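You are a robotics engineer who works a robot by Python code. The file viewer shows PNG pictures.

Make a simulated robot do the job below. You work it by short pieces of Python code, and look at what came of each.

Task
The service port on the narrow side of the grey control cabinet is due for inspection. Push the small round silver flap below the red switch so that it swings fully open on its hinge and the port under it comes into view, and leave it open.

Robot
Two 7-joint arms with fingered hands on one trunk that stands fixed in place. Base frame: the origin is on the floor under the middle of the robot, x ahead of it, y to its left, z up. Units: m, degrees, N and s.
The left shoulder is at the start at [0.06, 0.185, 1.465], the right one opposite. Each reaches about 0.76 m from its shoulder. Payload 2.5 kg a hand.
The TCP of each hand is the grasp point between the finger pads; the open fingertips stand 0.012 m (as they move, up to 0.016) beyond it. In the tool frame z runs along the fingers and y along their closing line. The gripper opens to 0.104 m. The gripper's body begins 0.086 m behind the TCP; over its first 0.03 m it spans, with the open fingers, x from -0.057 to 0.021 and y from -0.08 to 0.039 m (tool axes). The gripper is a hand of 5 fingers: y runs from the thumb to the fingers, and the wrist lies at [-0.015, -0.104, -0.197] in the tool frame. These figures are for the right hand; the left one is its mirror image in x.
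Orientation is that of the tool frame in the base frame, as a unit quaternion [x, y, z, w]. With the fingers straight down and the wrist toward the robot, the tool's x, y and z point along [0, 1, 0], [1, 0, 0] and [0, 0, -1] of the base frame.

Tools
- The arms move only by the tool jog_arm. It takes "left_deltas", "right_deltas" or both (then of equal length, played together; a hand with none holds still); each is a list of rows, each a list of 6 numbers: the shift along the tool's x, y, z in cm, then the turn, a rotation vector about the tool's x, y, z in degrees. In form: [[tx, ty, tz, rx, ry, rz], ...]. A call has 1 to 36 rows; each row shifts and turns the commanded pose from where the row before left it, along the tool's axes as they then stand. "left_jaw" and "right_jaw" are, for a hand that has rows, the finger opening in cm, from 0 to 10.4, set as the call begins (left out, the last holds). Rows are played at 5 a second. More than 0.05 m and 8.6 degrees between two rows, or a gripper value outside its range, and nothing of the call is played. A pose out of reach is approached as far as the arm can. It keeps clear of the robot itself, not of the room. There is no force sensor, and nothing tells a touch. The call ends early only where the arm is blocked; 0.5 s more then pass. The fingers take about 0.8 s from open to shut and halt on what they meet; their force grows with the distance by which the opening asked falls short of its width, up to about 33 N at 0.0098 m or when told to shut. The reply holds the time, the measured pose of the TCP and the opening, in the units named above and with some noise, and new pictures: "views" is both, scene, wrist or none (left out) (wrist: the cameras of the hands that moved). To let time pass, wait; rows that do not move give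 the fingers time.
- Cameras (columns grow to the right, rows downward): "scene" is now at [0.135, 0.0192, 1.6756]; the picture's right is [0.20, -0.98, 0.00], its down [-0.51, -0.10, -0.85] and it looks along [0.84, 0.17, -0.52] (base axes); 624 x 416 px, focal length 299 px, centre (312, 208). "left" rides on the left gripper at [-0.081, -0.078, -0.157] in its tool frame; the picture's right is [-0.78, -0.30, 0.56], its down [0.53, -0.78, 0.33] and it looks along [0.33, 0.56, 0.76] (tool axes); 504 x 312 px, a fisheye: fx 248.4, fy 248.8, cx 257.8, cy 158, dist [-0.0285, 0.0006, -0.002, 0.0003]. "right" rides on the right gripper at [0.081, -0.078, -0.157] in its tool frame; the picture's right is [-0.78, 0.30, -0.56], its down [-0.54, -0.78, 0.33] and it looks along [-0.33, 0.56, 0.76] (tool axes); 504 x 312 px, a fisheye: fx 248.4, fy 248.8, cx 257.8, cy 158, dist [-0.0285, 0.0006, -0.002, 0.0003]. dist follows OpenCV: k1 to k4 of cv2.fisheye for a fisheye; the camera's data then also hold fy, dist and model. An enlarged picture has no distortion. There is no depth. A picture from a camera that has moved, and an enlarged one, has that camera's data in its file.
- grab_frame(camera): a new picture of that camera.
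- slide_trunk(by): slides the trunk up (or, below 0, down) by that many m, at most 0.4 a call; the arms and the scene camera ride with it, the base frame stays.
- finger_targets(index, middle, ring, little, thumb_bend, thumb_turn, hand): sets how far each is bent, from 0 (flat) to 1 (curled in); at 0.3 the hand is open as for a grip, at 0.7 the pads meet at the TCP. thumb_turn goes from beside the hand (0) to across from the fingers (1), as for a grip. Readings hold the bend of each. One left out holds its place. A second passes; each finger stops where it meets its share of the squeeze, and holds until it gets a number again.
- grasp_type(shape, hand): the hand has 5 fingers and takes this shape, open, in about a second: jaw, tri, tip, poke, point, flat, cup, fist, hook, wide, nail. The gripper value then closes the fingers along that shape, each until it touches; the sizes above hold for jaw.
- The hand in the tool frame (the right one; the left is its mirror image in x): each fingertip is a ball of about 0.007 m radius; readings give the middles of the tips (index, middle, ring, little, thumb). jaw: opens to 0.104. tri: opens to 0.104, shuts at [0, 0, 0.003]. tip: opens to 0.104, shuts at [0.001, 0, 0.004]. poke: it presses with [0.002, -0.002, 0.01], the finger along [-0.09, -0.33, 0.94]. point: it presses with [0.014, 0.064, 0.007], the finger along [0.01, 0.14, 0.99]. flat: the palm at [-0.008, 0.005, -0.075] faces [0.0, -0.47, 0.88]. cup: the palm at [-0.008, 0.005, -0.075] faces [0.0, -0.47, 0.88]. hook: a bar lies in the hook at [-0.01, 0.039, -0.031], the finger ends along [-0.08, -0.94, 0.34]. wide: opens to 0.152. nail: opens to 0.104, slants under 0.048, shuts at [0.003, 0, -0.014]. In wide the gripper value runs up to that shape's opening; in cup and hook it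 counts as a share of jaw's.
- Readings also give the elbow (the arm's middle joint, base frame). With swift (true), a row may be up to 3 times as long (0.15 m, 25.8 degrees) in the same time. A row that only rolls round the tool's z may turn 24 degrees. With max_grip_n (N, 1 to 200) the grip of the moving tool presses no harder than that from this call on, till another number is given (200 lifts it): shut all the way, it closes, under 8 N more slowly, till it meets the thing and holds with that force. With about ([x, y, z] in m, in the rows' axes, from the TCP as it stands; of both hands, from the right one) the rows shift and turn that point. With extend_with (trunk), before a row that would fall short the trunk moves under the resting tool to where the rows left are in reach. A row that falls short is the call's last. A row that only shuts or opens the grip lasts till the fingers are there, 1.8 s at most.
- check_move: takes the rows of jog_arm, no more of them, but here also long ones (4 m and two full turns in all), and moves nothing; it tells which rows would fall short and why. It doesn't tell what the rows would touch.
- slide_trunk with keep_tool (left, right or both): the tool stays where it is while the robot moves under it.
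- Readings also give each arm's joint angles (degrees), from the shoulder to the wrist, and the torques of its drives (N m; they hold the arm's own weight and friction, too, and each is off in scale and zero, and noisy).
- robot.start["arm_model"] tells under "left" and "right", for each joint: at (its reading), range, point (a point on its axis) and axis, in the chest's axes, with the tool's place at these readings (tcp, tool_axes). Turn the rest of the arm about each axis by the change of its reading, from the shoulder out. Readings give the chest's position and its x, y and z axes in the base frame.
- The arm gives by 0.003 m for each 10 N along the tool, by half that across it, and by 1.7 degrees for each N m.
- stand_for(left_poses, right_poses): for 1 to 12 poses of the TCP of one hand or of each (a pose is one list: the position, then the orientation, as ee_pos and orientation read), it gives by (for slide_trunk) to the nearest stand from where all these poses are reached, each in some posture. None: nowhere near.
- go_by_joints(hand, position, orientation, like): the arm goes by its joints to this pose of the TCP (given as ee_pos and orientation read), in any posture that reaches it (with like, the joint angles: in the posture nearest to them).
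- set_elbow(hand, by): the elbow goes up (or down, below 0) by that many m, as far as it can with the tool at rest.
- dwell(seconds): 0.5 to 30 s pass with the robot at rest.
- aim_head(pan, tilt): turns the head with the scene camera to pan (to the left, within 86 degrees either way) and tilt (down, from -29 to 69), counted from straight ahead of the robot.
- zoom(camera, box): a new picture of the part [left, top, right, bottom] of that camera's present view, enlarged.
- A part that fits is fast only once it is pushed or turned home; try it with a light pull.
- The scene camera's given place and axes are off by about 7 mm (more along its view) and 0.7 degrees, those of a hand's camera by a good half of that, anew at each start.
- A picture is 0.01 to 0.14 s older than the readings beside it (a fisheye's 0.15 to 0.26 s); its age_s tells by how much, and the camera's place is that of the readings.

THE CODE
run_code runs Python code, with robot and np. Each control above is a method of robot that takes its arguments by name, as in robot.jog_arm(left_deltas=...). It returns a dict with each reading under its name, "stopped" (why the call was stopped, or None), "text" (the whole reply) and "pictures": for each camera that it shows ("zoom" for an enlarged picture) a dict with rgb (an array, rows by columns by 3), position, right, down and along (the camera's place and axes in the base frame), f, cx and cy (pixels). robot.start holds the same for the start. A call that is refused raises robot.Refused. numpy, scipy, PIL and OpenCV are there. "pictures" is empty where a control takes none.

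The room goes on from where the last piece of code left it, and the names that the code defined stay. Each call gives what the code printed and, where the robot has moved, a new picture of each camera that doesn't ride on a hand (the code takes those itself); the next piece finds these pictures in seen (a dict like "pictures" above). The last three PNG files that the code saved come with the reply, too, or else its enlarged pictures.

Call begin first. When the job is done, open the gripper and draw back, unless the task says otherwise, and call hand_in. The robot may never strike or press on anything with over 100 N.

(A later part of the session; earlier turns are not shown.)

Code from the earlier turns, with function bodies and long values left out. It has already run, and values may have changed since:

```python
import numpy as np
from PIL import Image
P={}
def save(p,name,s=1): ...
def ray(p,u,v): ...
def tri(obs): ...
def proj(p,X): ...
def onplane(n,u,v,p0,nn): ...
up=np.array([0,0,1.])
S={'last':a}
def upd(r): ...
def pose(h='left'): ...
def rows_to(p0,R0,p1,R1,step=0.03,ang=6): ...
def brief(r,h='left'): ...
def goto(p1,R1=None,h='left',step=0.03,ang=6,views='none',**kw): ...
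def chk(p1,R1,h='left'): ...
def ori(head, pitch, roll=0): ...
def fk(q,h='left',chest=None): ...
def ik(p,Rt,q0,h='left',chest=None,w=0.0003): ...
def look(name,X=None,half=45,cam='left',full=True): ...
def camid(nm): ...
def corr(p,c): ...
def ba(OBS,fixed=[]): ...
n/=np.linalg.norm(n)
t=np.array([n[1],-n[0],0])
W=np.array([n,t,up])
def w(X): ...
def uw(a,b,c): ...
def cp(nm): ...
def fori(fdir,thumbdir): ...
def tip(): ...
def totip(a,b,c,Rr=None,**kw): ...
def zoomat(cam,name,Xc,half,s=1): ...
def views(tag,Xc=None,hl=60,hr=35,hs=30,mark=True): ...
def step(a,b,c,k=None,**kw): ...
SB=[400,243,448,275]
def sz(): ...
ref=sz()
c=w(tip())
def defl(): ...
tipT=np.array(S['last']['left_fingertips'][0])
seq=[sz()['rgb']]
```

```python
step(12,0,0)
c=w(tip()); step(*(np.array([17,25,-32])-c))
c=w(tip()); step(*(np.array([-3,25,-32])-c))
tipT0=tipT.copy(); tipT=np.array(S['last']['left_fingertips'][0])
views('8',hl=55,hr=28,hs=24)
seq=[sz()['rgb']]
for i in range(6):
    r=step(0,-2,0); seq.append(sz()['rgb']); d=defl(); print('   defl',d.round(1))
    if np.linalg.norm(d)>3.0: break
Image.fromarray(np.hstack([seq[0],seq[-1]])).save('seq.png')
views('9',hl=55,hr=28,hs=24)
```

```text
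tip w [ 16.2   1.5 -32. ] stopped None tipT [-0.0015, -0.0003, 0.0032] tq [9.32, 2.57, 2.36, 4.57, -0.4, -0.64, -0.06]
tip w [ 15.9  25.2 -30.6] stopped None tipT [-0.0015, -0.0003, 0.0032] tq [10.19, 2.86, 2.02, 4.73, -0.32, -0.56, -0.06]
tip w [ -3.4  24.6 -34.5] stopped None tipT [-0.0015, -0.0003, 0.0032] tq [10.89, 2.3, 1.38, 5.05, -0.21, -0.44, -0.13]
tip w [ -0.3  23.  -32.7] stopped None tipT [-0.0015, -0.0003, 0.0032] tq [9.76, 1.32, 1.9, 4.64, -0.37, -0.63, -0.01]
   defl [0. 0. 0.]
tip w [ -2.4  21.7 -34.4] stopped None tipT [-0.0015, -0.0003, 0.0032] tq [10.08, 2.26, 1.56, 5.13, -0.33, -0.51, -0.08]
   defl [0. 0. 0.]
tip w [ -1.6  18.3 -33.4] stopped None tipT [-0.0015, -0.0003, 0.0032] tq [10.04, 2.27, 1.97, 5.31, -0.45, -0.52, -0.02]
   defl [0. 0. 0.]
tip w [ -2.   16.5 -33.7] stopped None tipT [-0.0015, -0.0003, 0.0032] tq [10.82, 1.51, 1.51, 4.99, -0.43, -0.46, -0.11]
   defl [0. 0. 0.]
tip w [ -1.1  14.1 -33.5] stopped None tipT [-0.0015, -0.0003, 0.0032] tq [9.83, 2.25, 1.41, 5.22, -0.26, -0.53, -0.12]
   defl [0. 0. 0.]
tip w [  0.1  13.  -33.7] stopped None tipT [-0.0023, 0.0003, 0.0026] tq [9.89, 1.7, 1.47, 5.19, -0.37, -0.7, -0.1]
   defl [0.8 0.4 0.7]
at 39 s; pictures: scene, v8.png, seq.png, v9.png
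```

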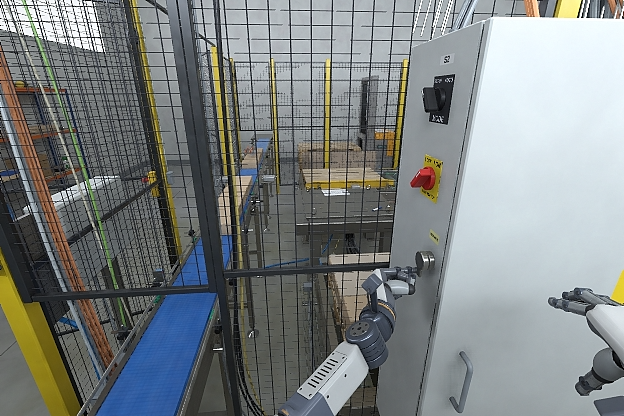

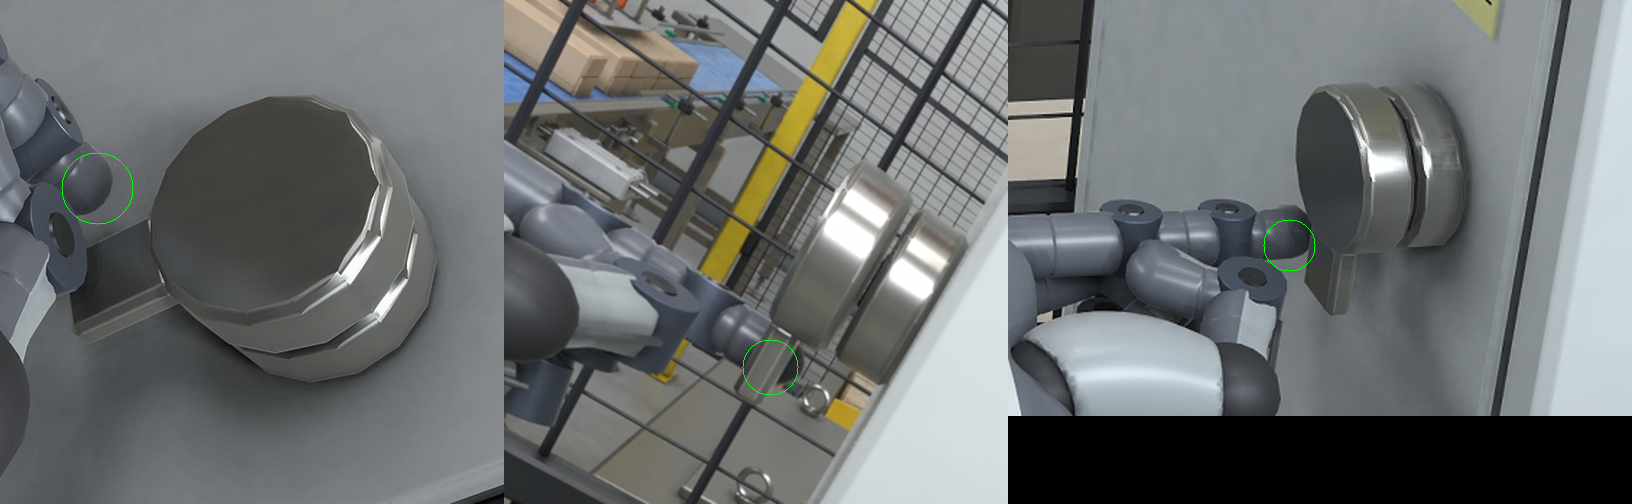

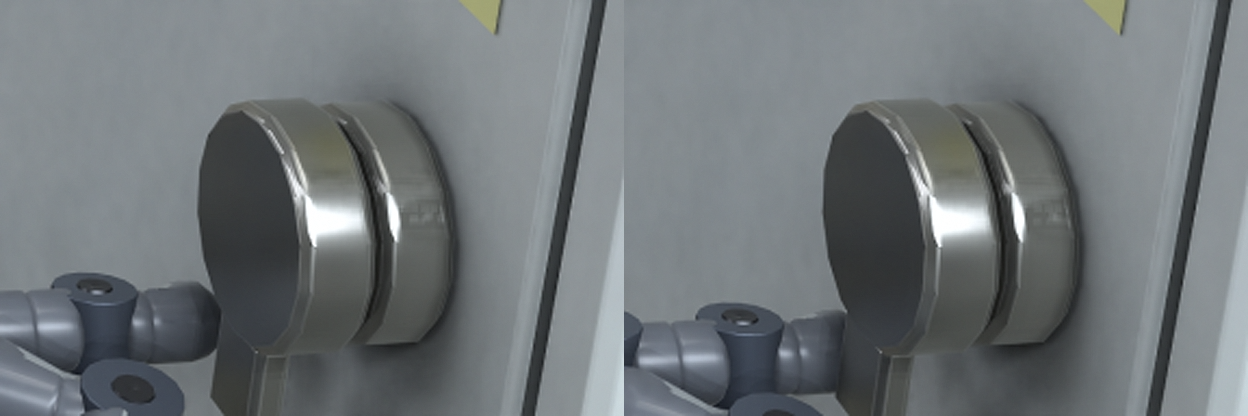

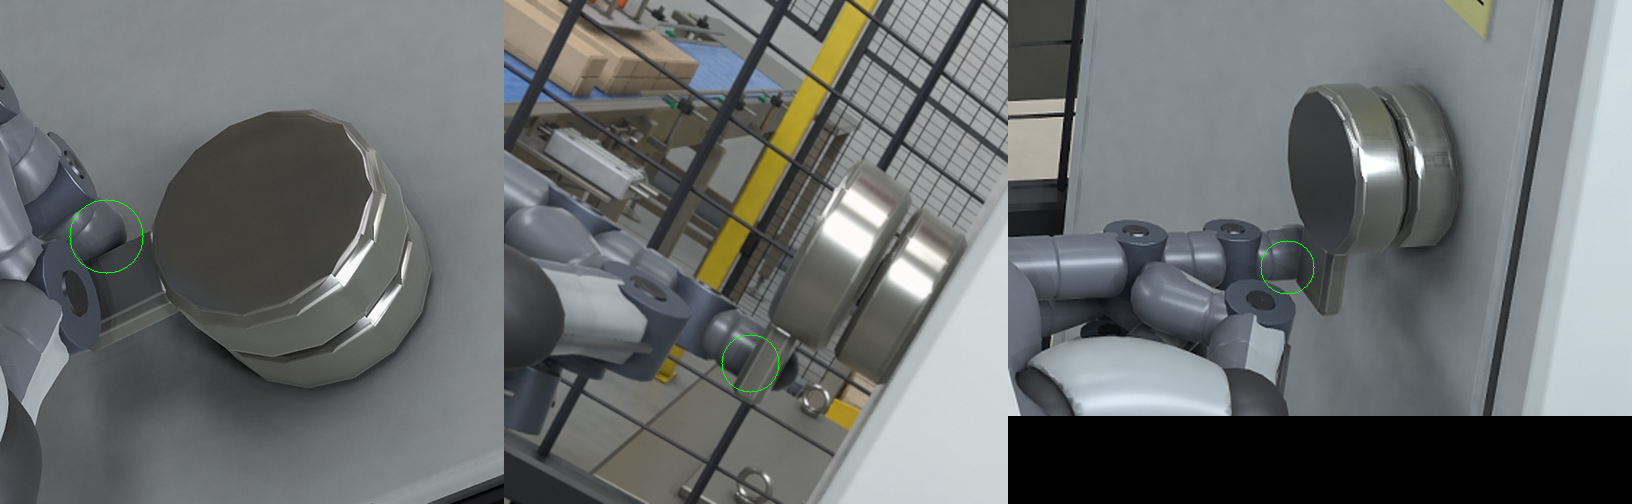

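```python
seq=[sz()['rgb']]
for i in range(3):
    r=step(0,-2,0); seq.append(sz()['rgb']); d=defl(); print('   defl',d.round(1))
    if np.linalg.norm(d)>3.0: break
Image.fromarray(np.hstack([seq[0],seq[-1]])).save('seq.png')
views('10',hl=55,hr=28,hs=24)
```

```text
tip w [ -1.7  15.8 -34. ] stopped None tipT [-0.0016, 0.0022, 0.0042] tq [9.51, 0.61, 0.76, 5.45, -0.32, -0.97, -0.12]
   defl [-0.1  2.7  0.1]
tip w [ -1.1  14.3 -33. ] stopped None tipT [-0.0021, 0.0046, 0.0041] tq [9.24, 0.66, 0.66, 5.18, -0.35, -1.05, -0.13]
   defl [0.8 4.9 0.5]
at 40 s; pictures: scene, seq.png, v10.png
```

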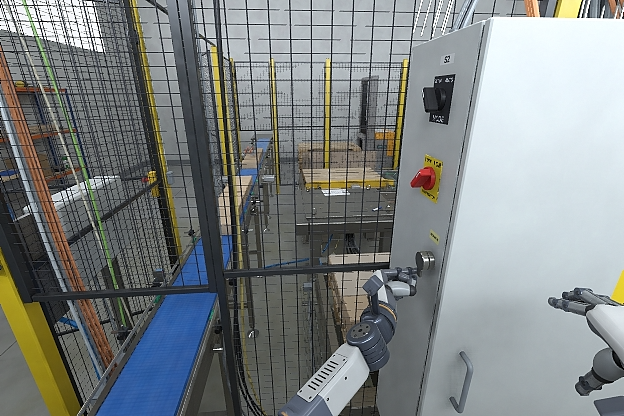

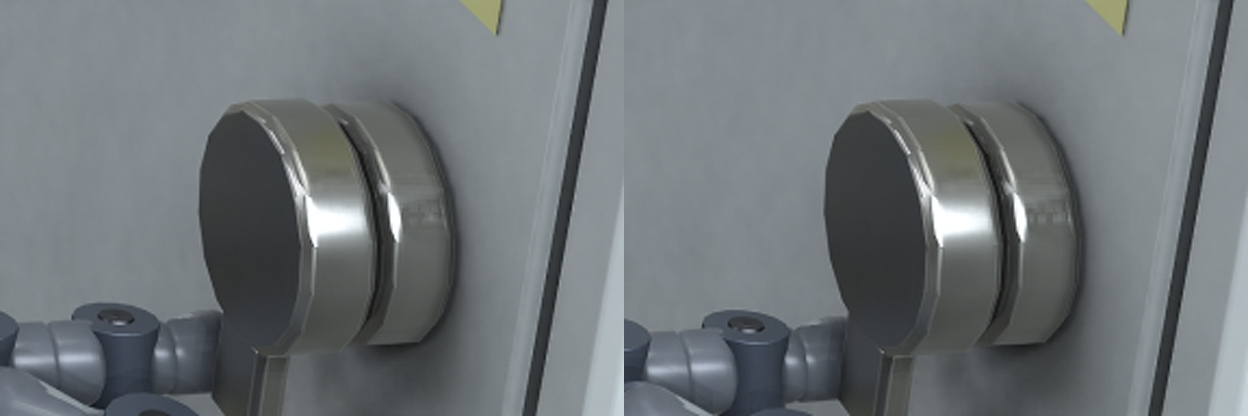

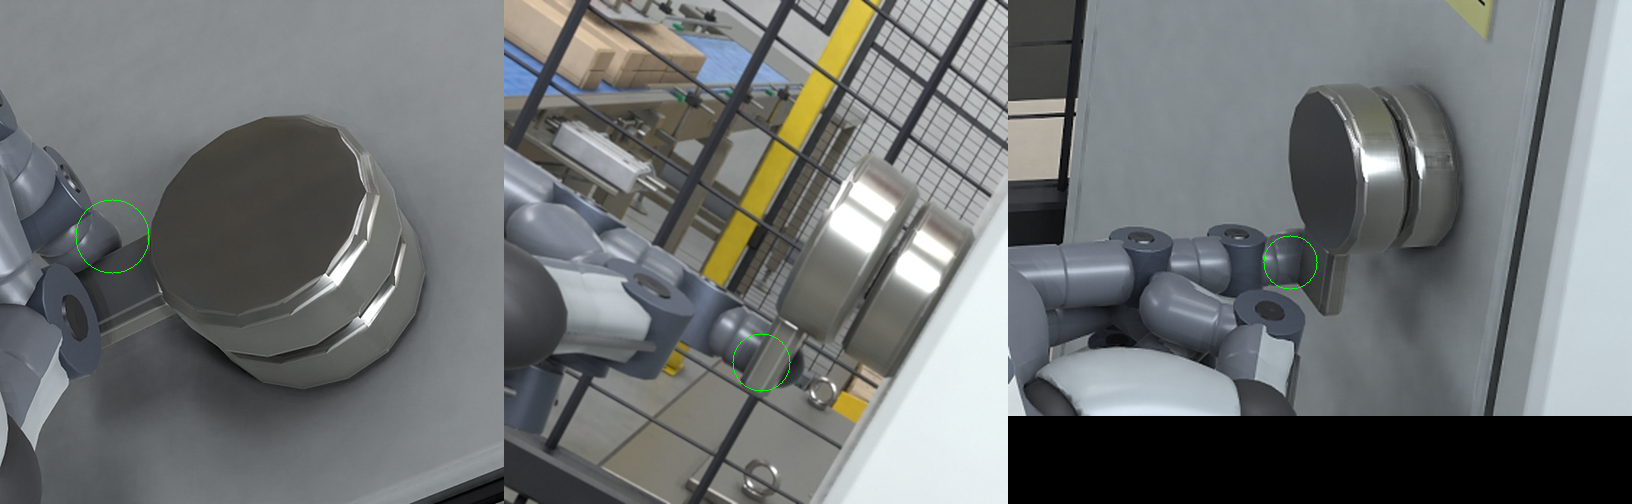

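```python
step(0,14,0); step(35,0,0)
tipT=np.array([-0.0024,0.0009,0.0027])
al=np.radians(30)
Rq=fori(-n*np.cos(al)+up*np.sin(al), up*np.cos(al)+n*np.sin(al))
pp=uw(35,2,-58)-Rq.apply(tipT); chk(pp,Rq); chk(uw(-12,2,-50)-Rq.apply(tipT),Rq)
totip(35,2,-58,Rq,step=0.01,ang=4)
upd(robot.dwell(seconds=0.5))
views('11',uw(20,0,-50),hl=80,hr=55,hs=45)
```

```text
tip w [ -1.6  20.3 -32.3] stopped None tipT [-0.0037, -0.0019, 0.002] tq [10.09, 1.61, 1.75, 5.08, -0.3, -0.47, -0.08]
tip w [ 32.3  21.8 -32. ] stopped None tipT [-0.0024, 0.0, 0.0034] tq [9.4, 2.35, 2.72, 4.95, -0.45, -0.48, -0.03]
every row is in reach
left fingertips at the last pose, as now bent (base frame): [[0.672, 0.275, 1.306], [0.636, 0.282, 1.27], [0.635, 0.275, 1.253], [0.633, 0.27, 1.24], [0.635, 0.287, 1.285]]
every row is in reach
left fingertips at the last pose, as now bent (base frame): [[0.706, 0.242, 1.314], [0.67, 0.249, 1.278], [0.668, 0.242, 1.261], [0.667, 0.237, 1.248], [0.669, 0.254, 1.293]]
t 46.8 stopped None pos [0.6715, 0.2733, 1.3024] q [0.032, 0.479, -0.264, 0.837] 
  joints [38.5, -11.2, 41.6, 53.0, 132.8, -28.9, -44.0] elbow [0.2375, 0.1445, 1.265] 
  tq [10.41, 0.07, -2.23, 4.13, 0.13, -1.18, -0.11] chest [0.0004, 0.0002, 1.4645]
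  tip w [ 33.3   1.2 -56.8] tipT [-0.0024, 0.0, 0.0034] bend 0.71
at 47 s; pictures: scene, v11.png
```

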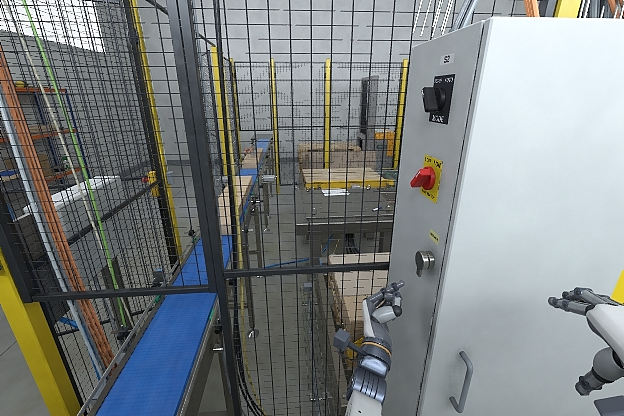

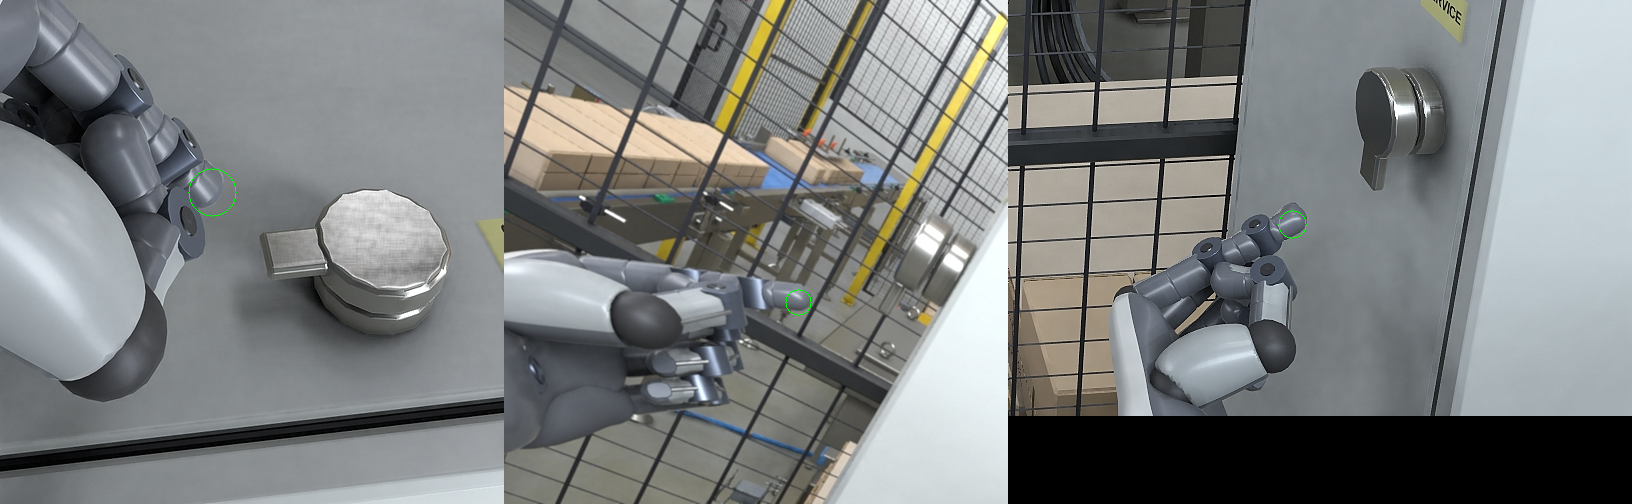

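```python
c=w(tip()); step(*(np.array([0,1,-54])-c))
c=w(tip()); step(*(np.array([-11,1,-50])-c))
upd(robot.dwell(seconds=0.5)); print(w(tip()))
views('12',uw(0,0,-25),hl=60,hr=32,hs=28)
```

```text
tip w [  1.6   1.6 -54. ] stopped None tipT [-0.0024, 0.0, 0.0034] tq [11.15, -0.55, -1.27, 4.48, -0.14, -1.17, -0.11]
tip w [-12.3   0.8 -50. ] stopped None tipT [-0.0024, 0.0, 0.0034] tq [11.14, -0.56, -1.41, 4.41, -0.1, -1.02, -0.1]
[-12.276    0.6881 -50.0025]
at 52 s; pictures: scene, v12.png
```

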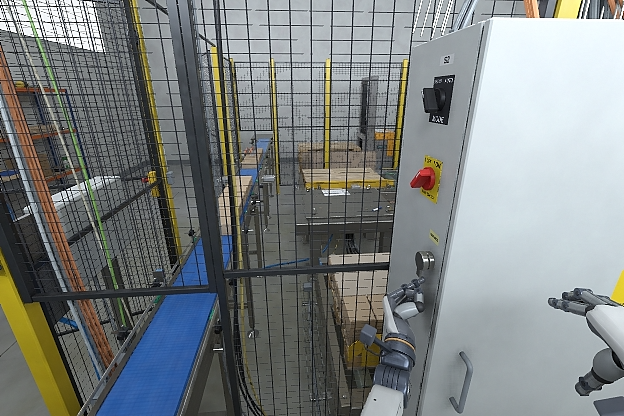

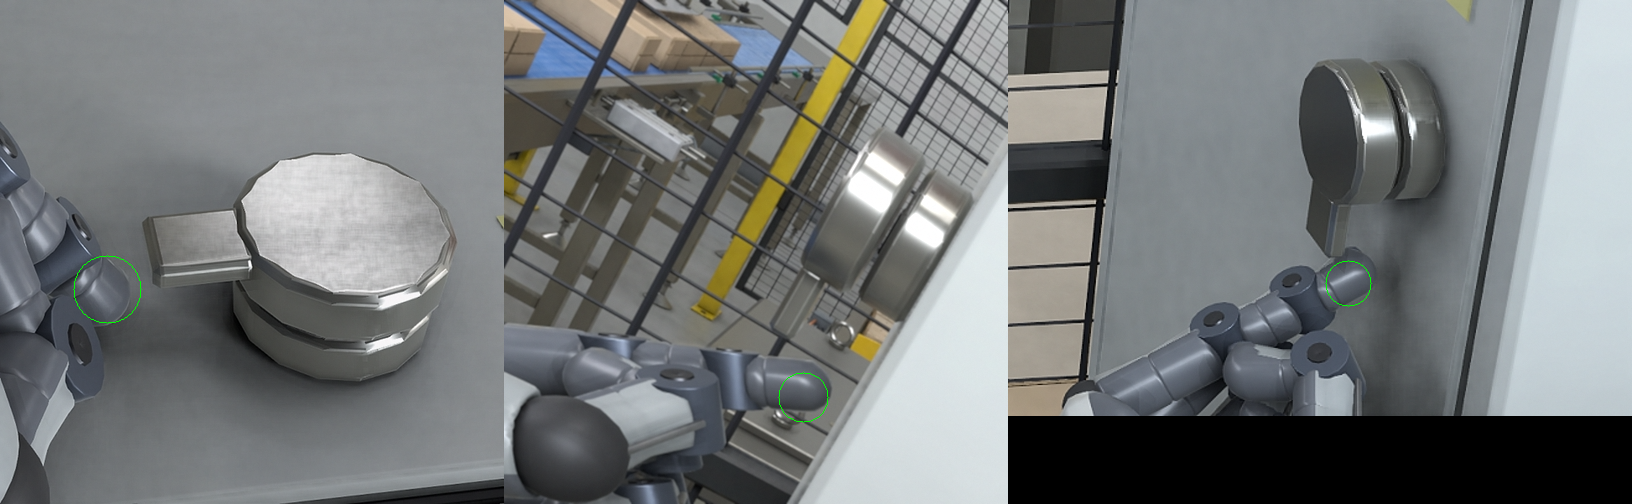

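```python
tipT=np.array(S['last']['left_fingertips'][0])
def rz(): return robot.zoom(camera='right',box=[115,28,185,98])['pictures']['zoom']
step(0,0,7); seq=[rz()['rgb']]
for i in range(3):
    r=step(1.5,0,1.5); seq.append(rz()['rgb']); d=defl(); print('   defl',d.round(1))
    if np.linalg.norm(d)>3.0: break
Image.fromarray(np.hstack(seq)).save('seq.png')
views('13',uw(0,0,-15),hl=60,hr=32,hs=28)
```

```text
tip w [-10.9   2.1 -43.6] stopped None tipT [-0.0024, 0.0, 0.0034] tq [10.53, -0.6, -2.0, 4.93, -0.17, -1.0, -0.02]
tip w [-10.6   0.6 -41.7] stopped None tipT [-0.0024, 0.0, 0.0034] tq [11.13, -0.52, -2.1, 5.35, -0.12, -1.25, 0.0]
   defl [0. 0. 0.]
tip w [ -8.2   2.2 -41.7] stopped None tipT [-0.0024, 0.001, 0.0029] tq [11.86, -0.24, -1.71, 5.21, -0.02, -1.35, -0.05]
   defl [ 0.7  0.8 -0.5]
tip w [ -6.9   1.3 -39.9] stopped None tipT [-0.0018, -0.0003, 0.0027] tq [11.22, 0.14, -2.13, 5.26, -0.15, -1.32, -0.04]
   defl [ 0.1 -0.5 -0.8]
at 55 s; pictures: scene, v13.png
```

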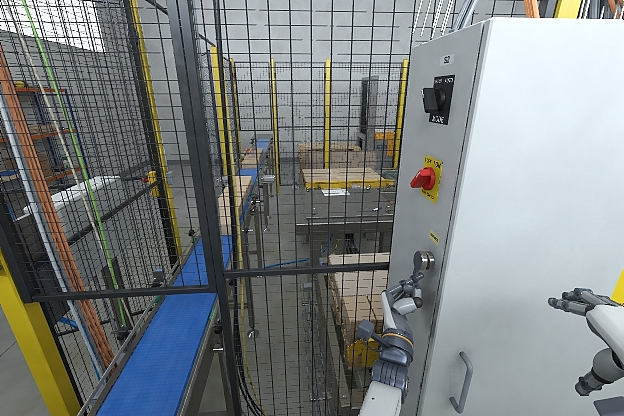

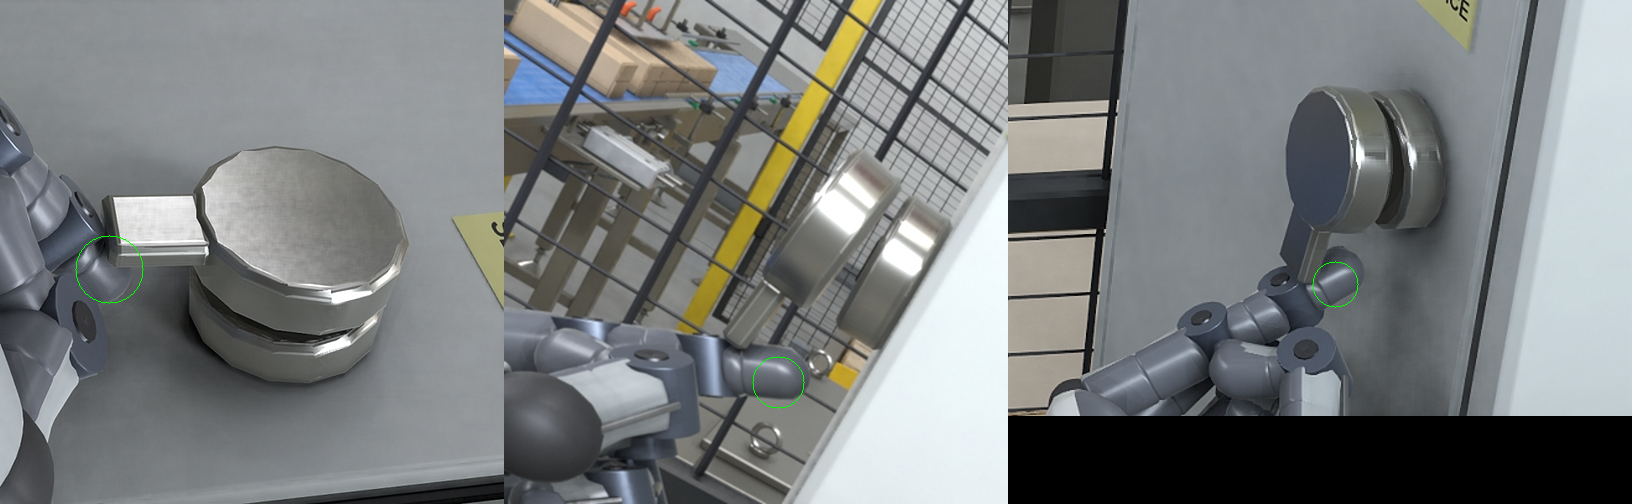

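```python
H=np.array([-12.,21.])
def arcpt(phi,r,tt=1.0): return np.array([H[0]+r*np.sin(np.radians(phi)),tt,H[1]-r*np.cos(np.radians(phi))])
def path(pts,mm=3.0):
    p,Rr=pose(); c=w(tip()); rows=[]
    for q in pts:
        d=q-c; k=int(max(1,np.ceil(np.linalg.norm(d)/mm)))
        rows+=[list(map(float,Rr.inv().apply(W.T@d)/10/k))+[0,0,0]]*k; c=q
    r=upd(robot.jog_arm(left_deltas=rows))
    print('tip w',w(tip()).round(1),'target',c.round(1),'stopped',r['stopped'],'defl',defl().round(1),'tq',r['left_joint torques'],'q',r['left_joint angles']); return r
path([arcpt(12,59),arcpt(20,57.5)])
views('14',uw(10,0,-10),hl=65,hr=35,hs=28)
path([arcpt(30,56),arcpt(42,54)])
views('15',uw(15,0,-5),hl=65,hr=35,hs=28)
```

```text
tip w [  7.6   2.2 -31.4] target [  7.7   1.  -33. ] stopped None defl [ 0.5  0.7 -0.3] tq [10.84, 0.3, -1.61, 4.94, -0.07, -1.31, -0.07] q [38.3, -7.5, 25.8, 52.3, 162.1, -22.1, -63.0]
tip w [ 23.    1.6 -20.9] target [ 24.1   1.  -19.1] stopped None defl [ 0.5  0.7 -0.3] tq [10.26, 0.71, -1.45, 5.05, -0.02, -1.31, -0.06] q [34.9, -6.6, 23.5, 60.2, 161.6, -17.1, -59.3]
at 58 s; pictures: scene, v14.png, v15.png
```

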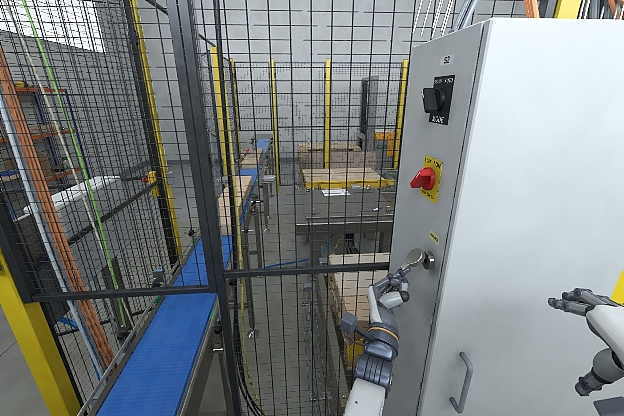

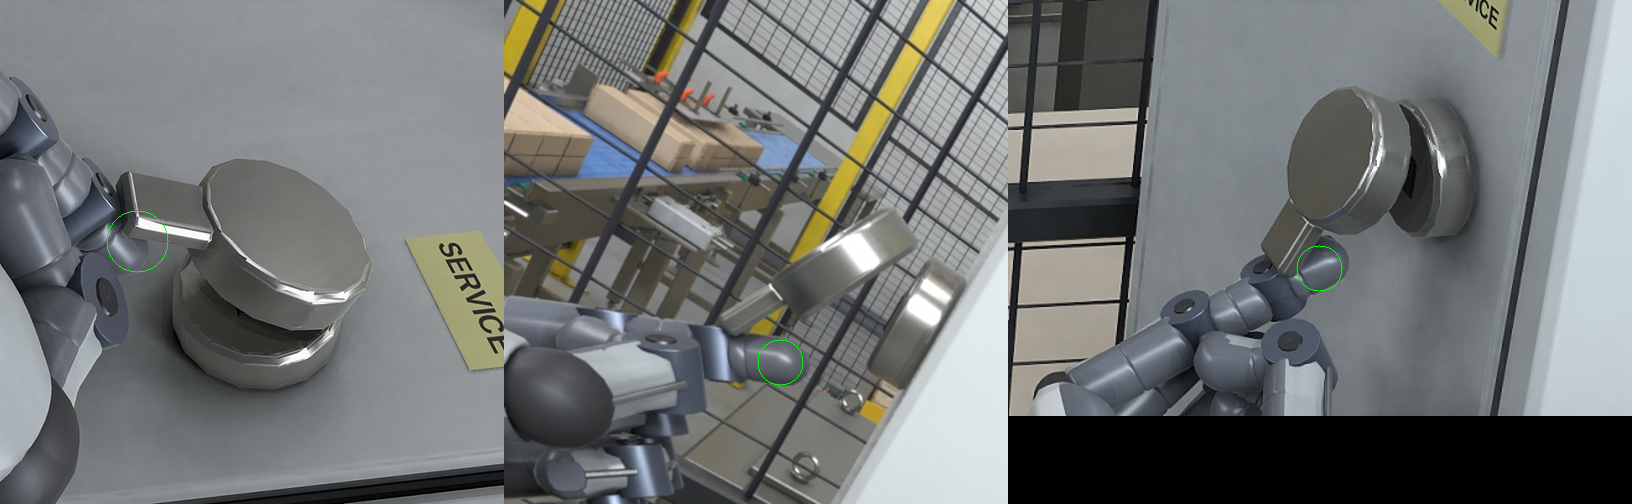

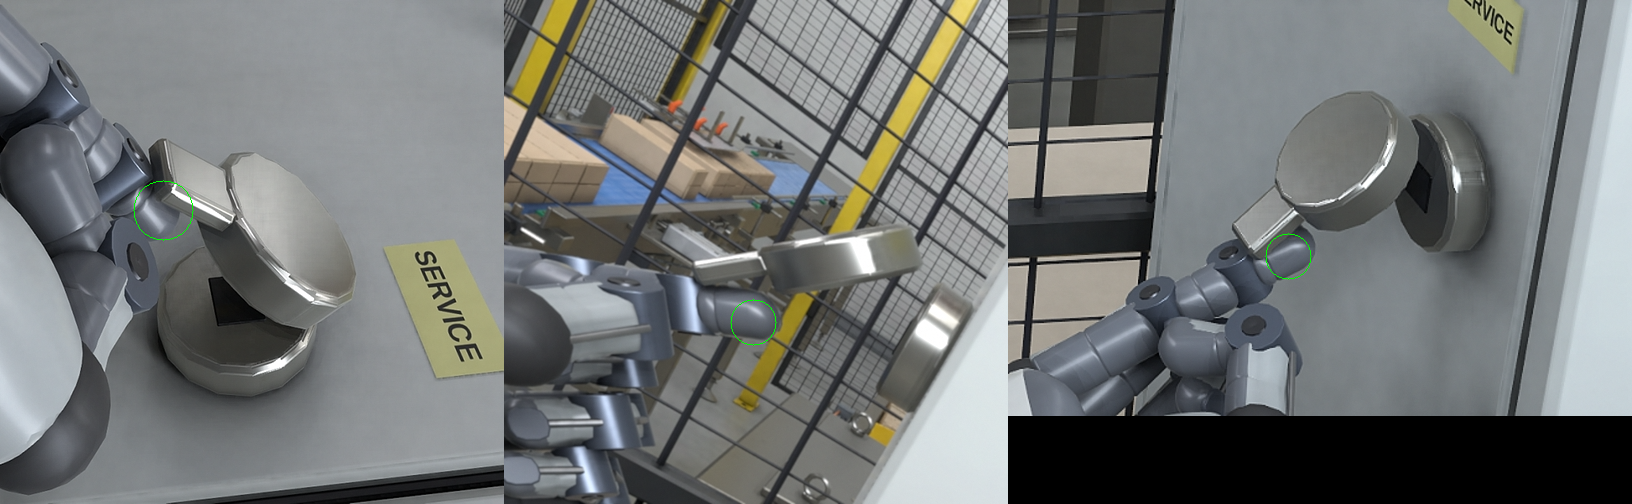

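```python
def side(nm,u,v,tt=0): return w(onplane(cp(nm),u,v,uw(0,tt,0),t))[[0,2]]
A0=np.array([[0.3,-37.5],[0.9,20.9],[-10.7,21.3]])
A1=np.array([side('r15',192,263),side('r15',408,227),side('r15',417,266)])
print(A1, 'base top',side('r15',440,286))
def rig(A0,A1):
    a=A0-A0.mean(0); b=A1-A1.mean(0)
    th=np.arctan2((a[:,0]*b[:,1]-a[:,1]*b[:,0]).sum(),(a*b).sum()); M=np.array([[np.cos(th),-np.sin(th)],[np.sin(th),np.cos(th)]])
    return np.degrees(th),np.linalg.solve(np.eye(2)-M,A1.mean(0)-M@A0.mean(0))
print(rig(A0,A1))
print('finger seen',side('r15',252,315))
```

```text
[[ 40.4177 -14.7547]
 [  0.8416  29.0156]
 [ -5.7905  21.2973]] base top [-13.3184  20.4319]
(np.float64(42.223212143254976), array([-8.9923, 26.1212]))
finger seen [ 23.1012 -18.1524]
at 58 s; pictures: none, as the robot has not moved
```

```python
H=np.array([-8.5,26.])
path([arcpt(p_,56,1.5) for p_ in (42,50,60)])
views('16',uw(20,0,10),hl=65,hr=35,hs=30)
path([arcpt(p_,56,1.5) for p_ in (66,72,78)])
views('17',uw(20,0,15),hl=65,hr=35,hs=30)
```

```text
tip w [39.5 -0.1 -0.7] target [40.   1.5 -2. ] stopped None defl [-0.2 -0.1 -0.4] tq [9.89, 1.07, -1.4, 5.29, -0.02, -1.22, -0.03] q [31.6, -4.8, 20.6, 68.9, 161.4, -10.7, -55.3]
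tip w [46.1  1.7 11.9] target [46.3  1.5 14.4] stopped None defl [-0.3  1.1 -1.5] tq [10.14, 1.1, -1.43, 5.53, 0.01, -1.11, -0.02] q [30.9, -3.6, 19.1, 72.7, 161.4, -7.1, -53.6]
at 62 s; pictures: scene, v16.png, v17.png
```

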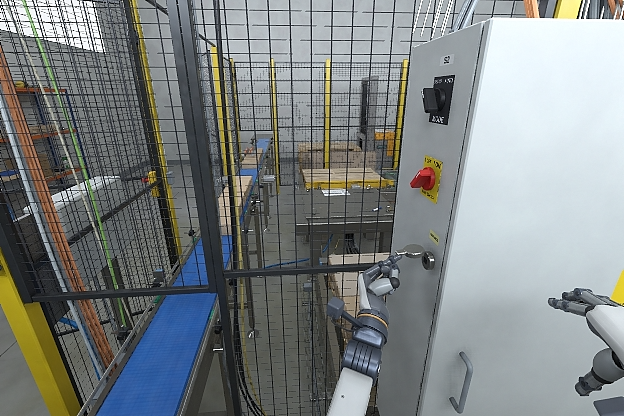

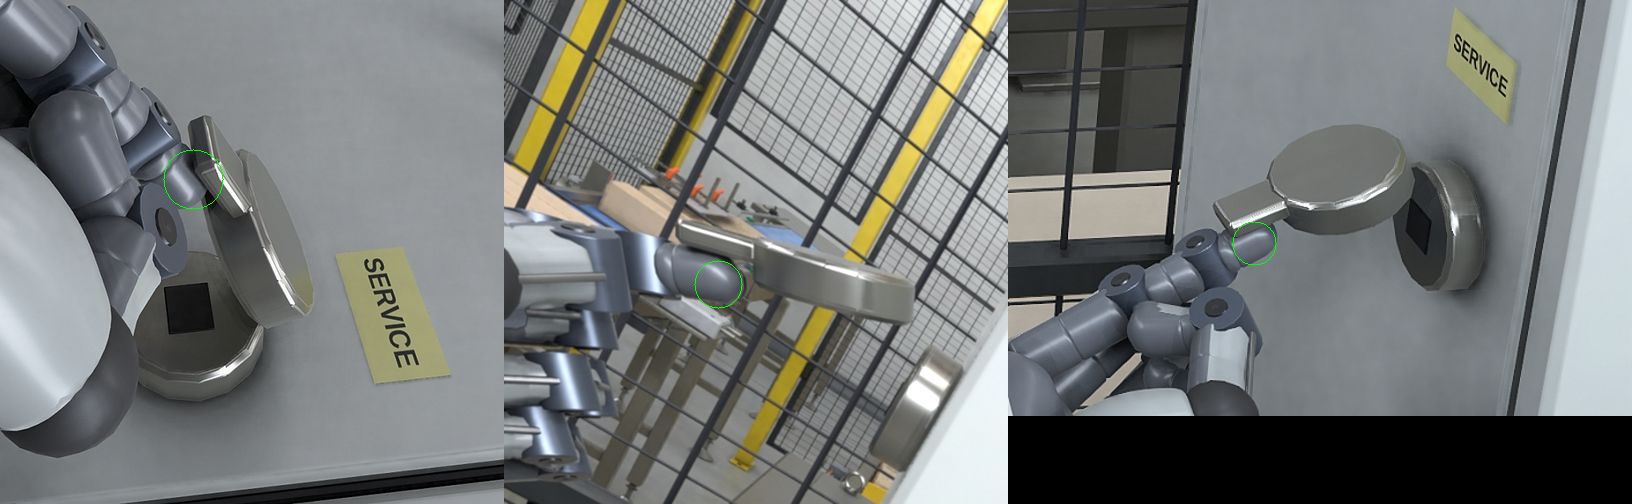

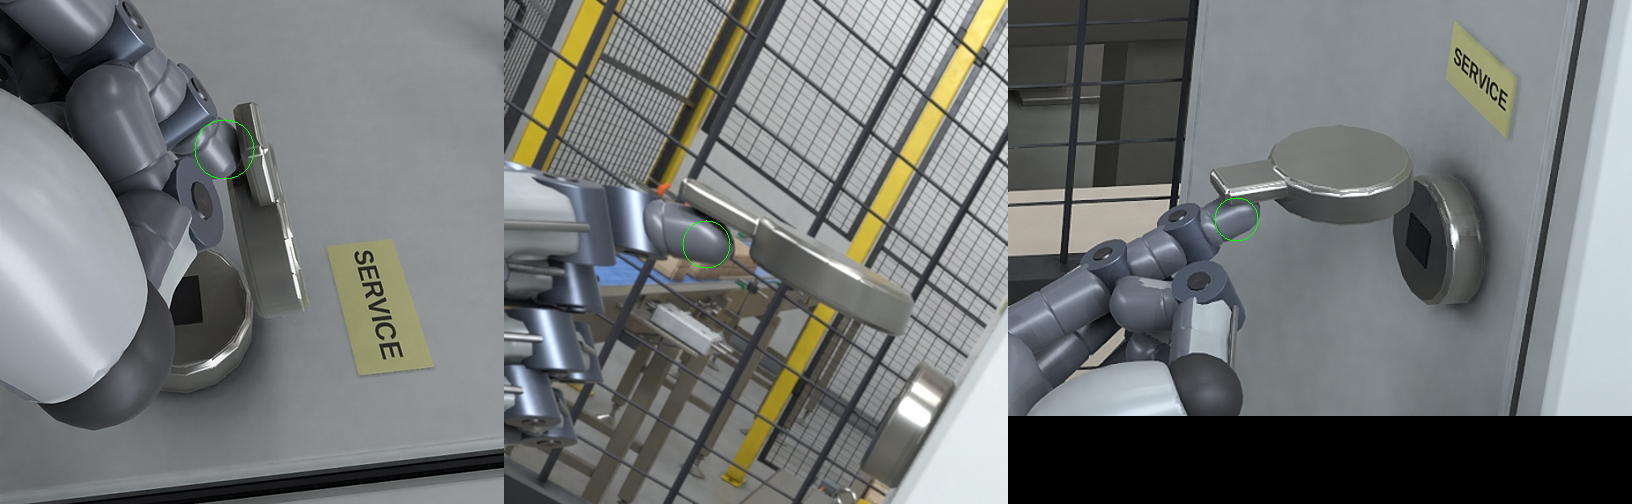

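```python
A1=np.array([side('r17',182,179),side('r17',411,296),side('r17',398,336)]); print(A1,rig(A0,A1))
def rz(): return robot.zoom(camera='right',box=[115,0,195,80])['pictures']['zoom']
def steps(phis,r_=56):
    seq=[]
    for p_ in phis:
        r=path([arcpt(p_,r_,1.5)]); z_=rz(); P['rs%d'%p_]=z_; seq.append(z_['rgb'])
        if np.linalg.norm(defl())>3.2 or r['stopped']: print('load'); break
    Image.fromarray(np.hstack(seq)).save('seq%d.png'%phis[0])
steps([83,88,93,98])
views('18',uw(20,0,25),hl=65,hr=35,hs=30)
```

```text
[[55.7218 23.5312]
 [-1.9843 35.1423]
 [-4.1048 23.2073]] (np.float64(79.51584534903701), array([-8.7735, 26.2767]))
tip w [46.8  0.9 22.1] target [47.1  1.5 19.2] stopped None defl [-0.9  0.3 -0.2] tq [10.07, 1.06, -1.33, 5.4, -0.03, -1.2, -0.02] q [30.8, -3.3, 18.4, 74.6, 161.3, -5.2, -52.9]
tip w [50.9  2.7 22.8] target [47.5  1.5 24. ] stopped None defl [ 0.5  1.3 -1. ] tq [10.14, 1.29, -1.37, 5.02, -0.01, -1.09, -0.01] q [30.9, -3.0, 18.3, 74.7, 161.3, -4.9, -52.7]
tip w [45.9 -0.6 31.1] target [47.4  1.5 28.9] stopped None defl [ 0.2 -0.4  0.2] tq [10.22, 0.22, -1.47, 5.05, -0.07, -1.28, -0.07] q [31.6, -3.5, 18.2, 75.0, 160.8, -4.0, -52.8]
tip w [45.1  1.1 28.1] target [47.   1.5 33.8] stopped None defl [-0.2 -0.9 -0.6] tq [12.73, 1.9, -1.53, 7.65, 0.14, -2.04, 0.13] q [31.6, -3.1, 17.9, 75.3, 160.9, -3.3, -52.4]
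at 66 s; pictures: scene, v18.png
```

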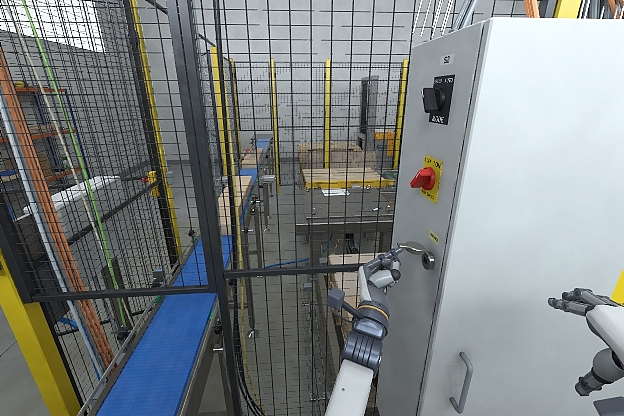

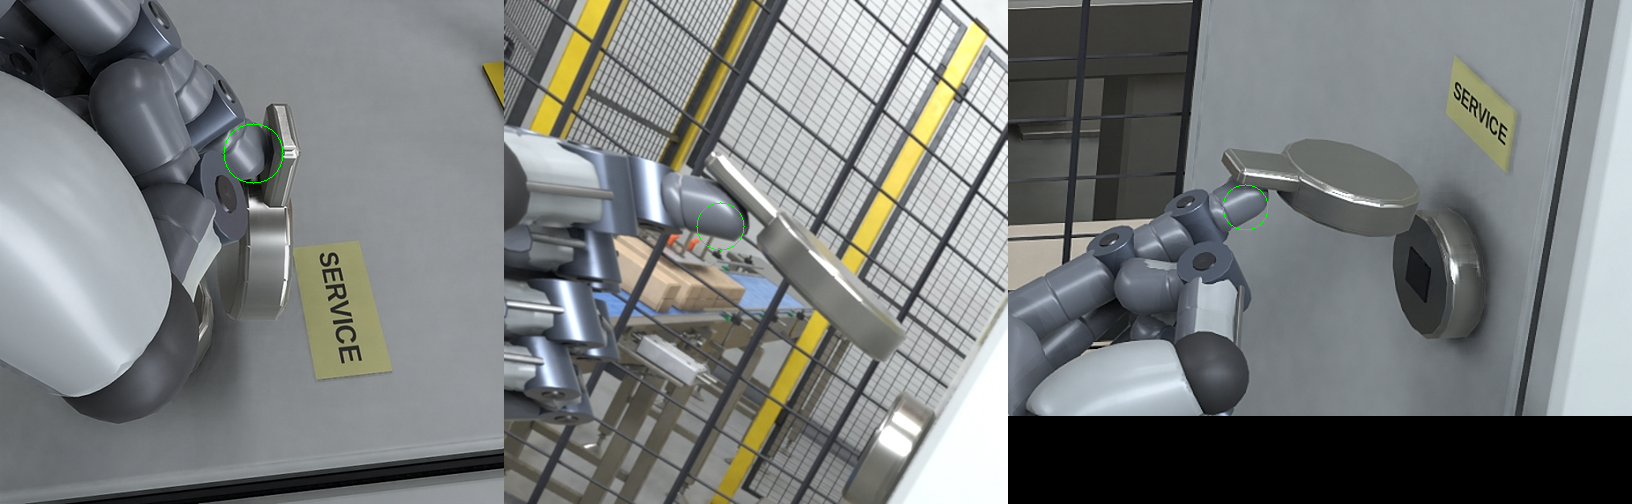

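```python
A1=np.array([side('r18',215,151),side('r18',405,327),side('r18',381,362)]); print(A1,rig(A0,A1))
Image.fromarray(np.hstack([P['rs%d'%k]['rgb'] for k in (88,93,98)])).save('cmp.png')
```

```text
[[52.2815 44.5035]
 [-5.0898 37.4076]
 [-4.1899 24.4935]] (np.float64(98.2469281998021), array([-9.0874, 26.0909]))
at 66 s; pictures: cmp.png
```

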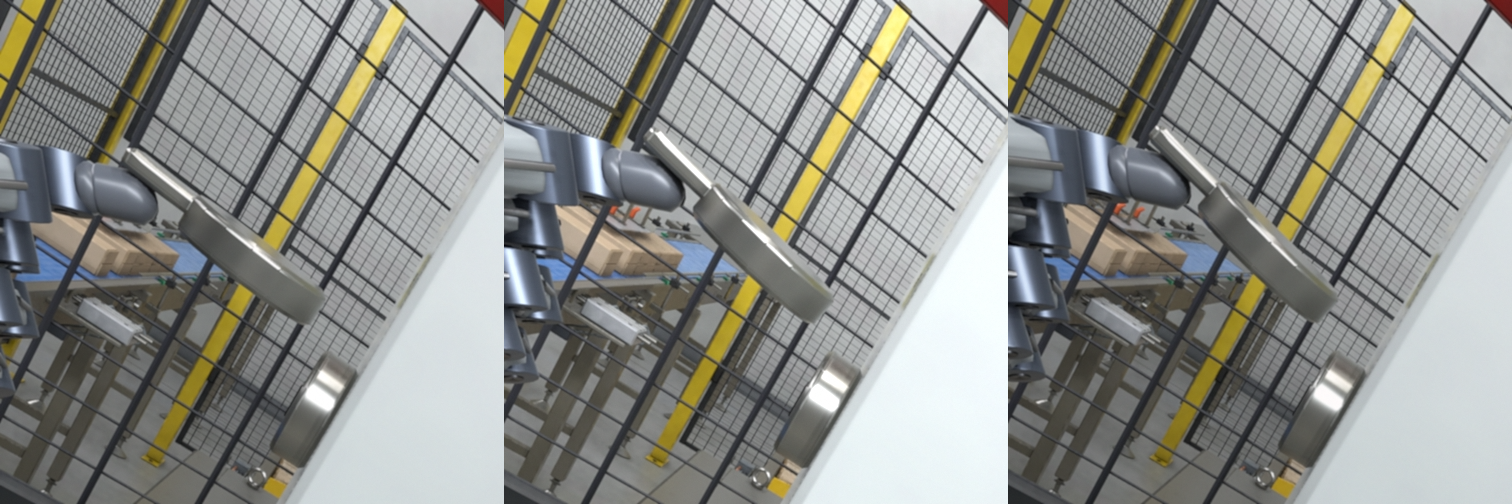

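```python
step(1,0,-14)
upd(robot.dwell(seconds=3)); a_=rz(); P['ra']=a_
Image.fromarray(np.hstack([P['rs98']['rgb'],a_['rgb']])).save('cmp.png')
print(w(tip()),S['last']['left_joint torques'])
```

```text
tip w [49.3  1.7 17.9] stopped None tipT [-0.002, 0.0003, 0.0024] tq [10.23, 0.35, -0.78, 5.01, -0.09, -1.22, -0.12]
[49.0814  1.6695 18.17  ] [9.78, 0.61, -1.34, 5.23, -0.05, -1.1, -0.07]
at 70 s; pictures: scene, cmp.png
```

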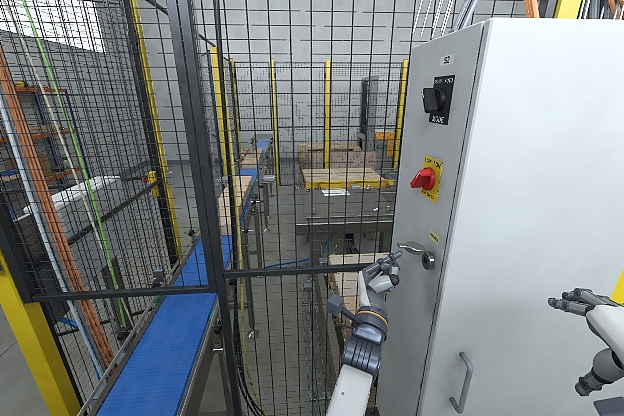

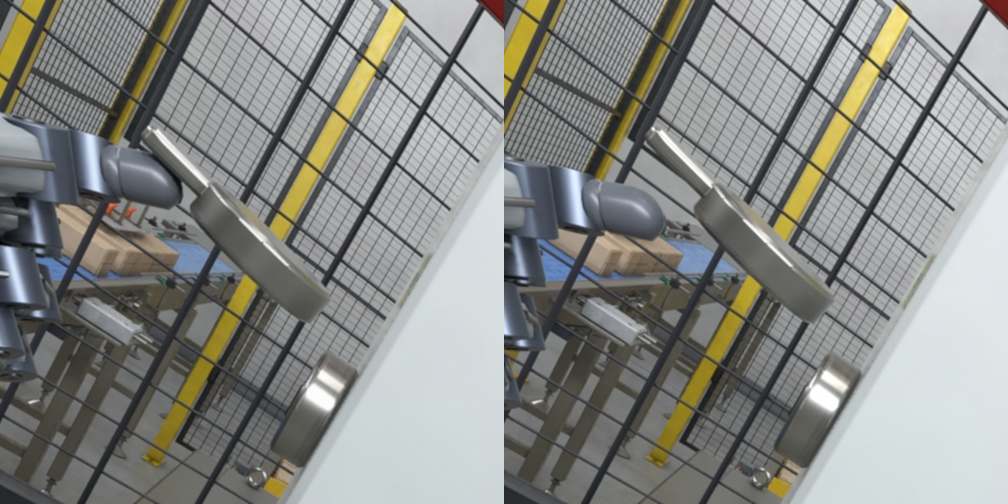

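```python
step(2,0,8); ims=[]
for i in range(5):
    r=step(-0.3,0,1.7)
    if r['left_joint torques'][3]>6.8: break
b_=rz(); step(1,0,-13); upd(robot.dwell(seconds=1)); c_=rz(); P['rc']=c_
Image.fromarray(np.hstack([a_['rgb'],b_['rgb'],c_['rgb']])).save('cmp.png')
```

```text
tip w [50.3  1.  25.8] stopped None tipT [-0.002, 0.0003, 0.0024] tq [9.38, 1.18, -1.43, 5.14, -0.02, -1.04, -0.03]
tip w [50.6  2.3 27.5] stopped None tipT [-0.002, 0.0003, 0.0024] tq [9.84, 1.14, -1.21, 5.2, -0.05, -1.04, -0.02]
tip w [49.8  2.8 28.8] stopped None tipT [-0.002, 0.0003, 0.0024] tq [9.85, 0.22, -1.13, 5.04, -0.09, -1.03, -0.12]
tip w [49.9  3.8 30.8] stopped None tipT [-0.0027, 0.0015, 0.0025] tq [10.88, 0.95, -1.26, 5.63, -0.01, -1.54, -0.01]
tip w [49.9  4.1 30.9] stopped None tipT [-0.0027, 0.0015, 0.0025] tq [11.58, 1.57, -1.58, 6.76, -0.01, -1.68, 0.05]
tip w [49.9  3.7 31.1] stopped None tipT [-0.0027, 0.0015, 0.0025] tq [12.84, 1.07, -1.32, 8.12, 0.12, -2.3, 0.1]
tip w [48.6 -0.3 22.5] stopped None tipT [-0.0027, -0.0023, 0.0027] tq [10.14, 0.27, -0.91, 4.93, -0.1, -1.16, -0.1]
at 76 s; pictures: scene, cmp.png
```

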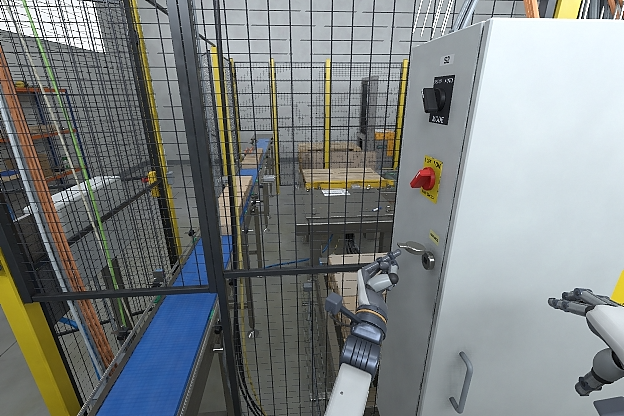

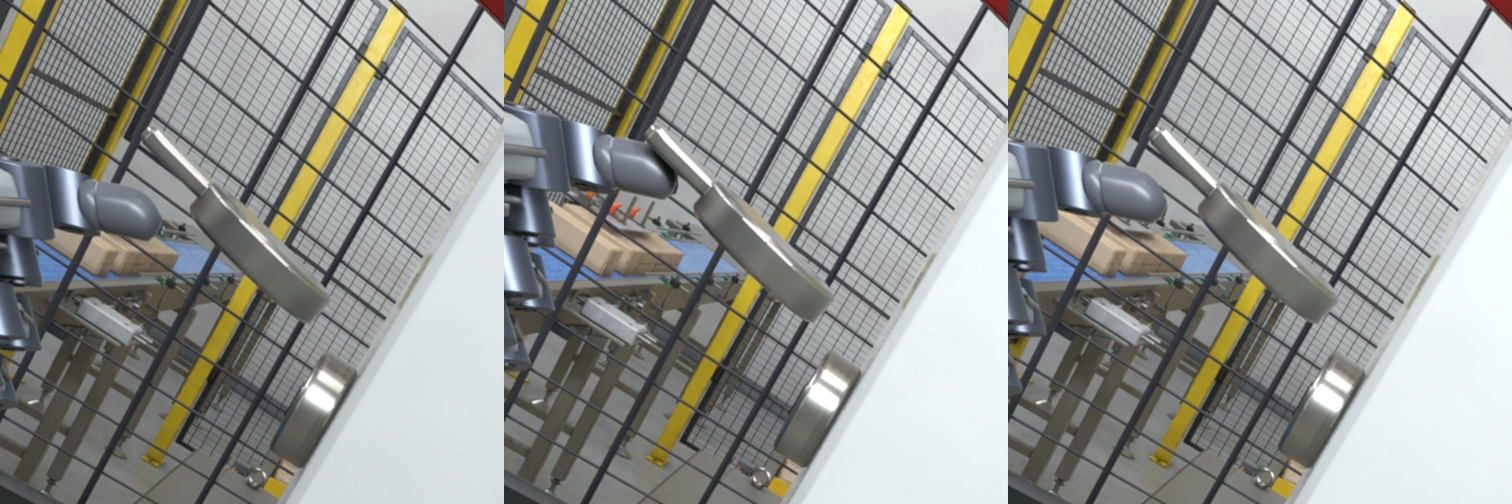

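```python
step(30,0,-15)
Rb=fori(-n,up); pb=uw(190,-20,-20)-Rb.apply(tipT); chk(pb,Rb)
r=goto(pb,Rb,step=0.02,ang=4)
r=upd(robot.grasp_type(shape='jaw',hand='left')); print(r['left_grip_width'],r['stopped'])
upd(robot.dwell(seconds=10))
d_=rz(); Image.fromarray(np.hstack([c_['rgb'],d_['rgb']])).save('cmp.png')
look('lend',X=uw(0,0,15),half=55)
```

```text
tip w [80.3  1.9  6.7] stopped None tipT [-0.0031, 0.0001, 0.0027] tq [8.97, 1.53, -0.66, 5.26, 0.06, -1.12, -0.03]
every row is in reach
left fingertips at the last pose, as now bent (base frame): [[0.546, 0.368, 1.343], [0.5, 0.385, 1.327], [0.493, 0.385, 1.311], [0.486, 0.385, 1.298], [0.505, 0.385, 1.343]]
t 80.5 stopped None pos [0.5419, 0.3693, 1.3401] q [0.138, 0.661, -0.17, 0.718] 
  joints [-5.3, 50.1, 2.3, 106.5, 149.2, 23.3, -6.5] elbow [0.0632, 0.393, 1.2928] 
  tq [4.69, 6.1, 4.65, 3.6, -0.53, -0.3, -0.08] chest [-0.0003, -0.0006, 1.4652]
0.0938 None
lend at 357.30494730543177 246.6430278433366 cam [0.3615 0.3694 1.4086]
at 92 s; pictures: scene, cmp.png, lend.png, lendz.png
```

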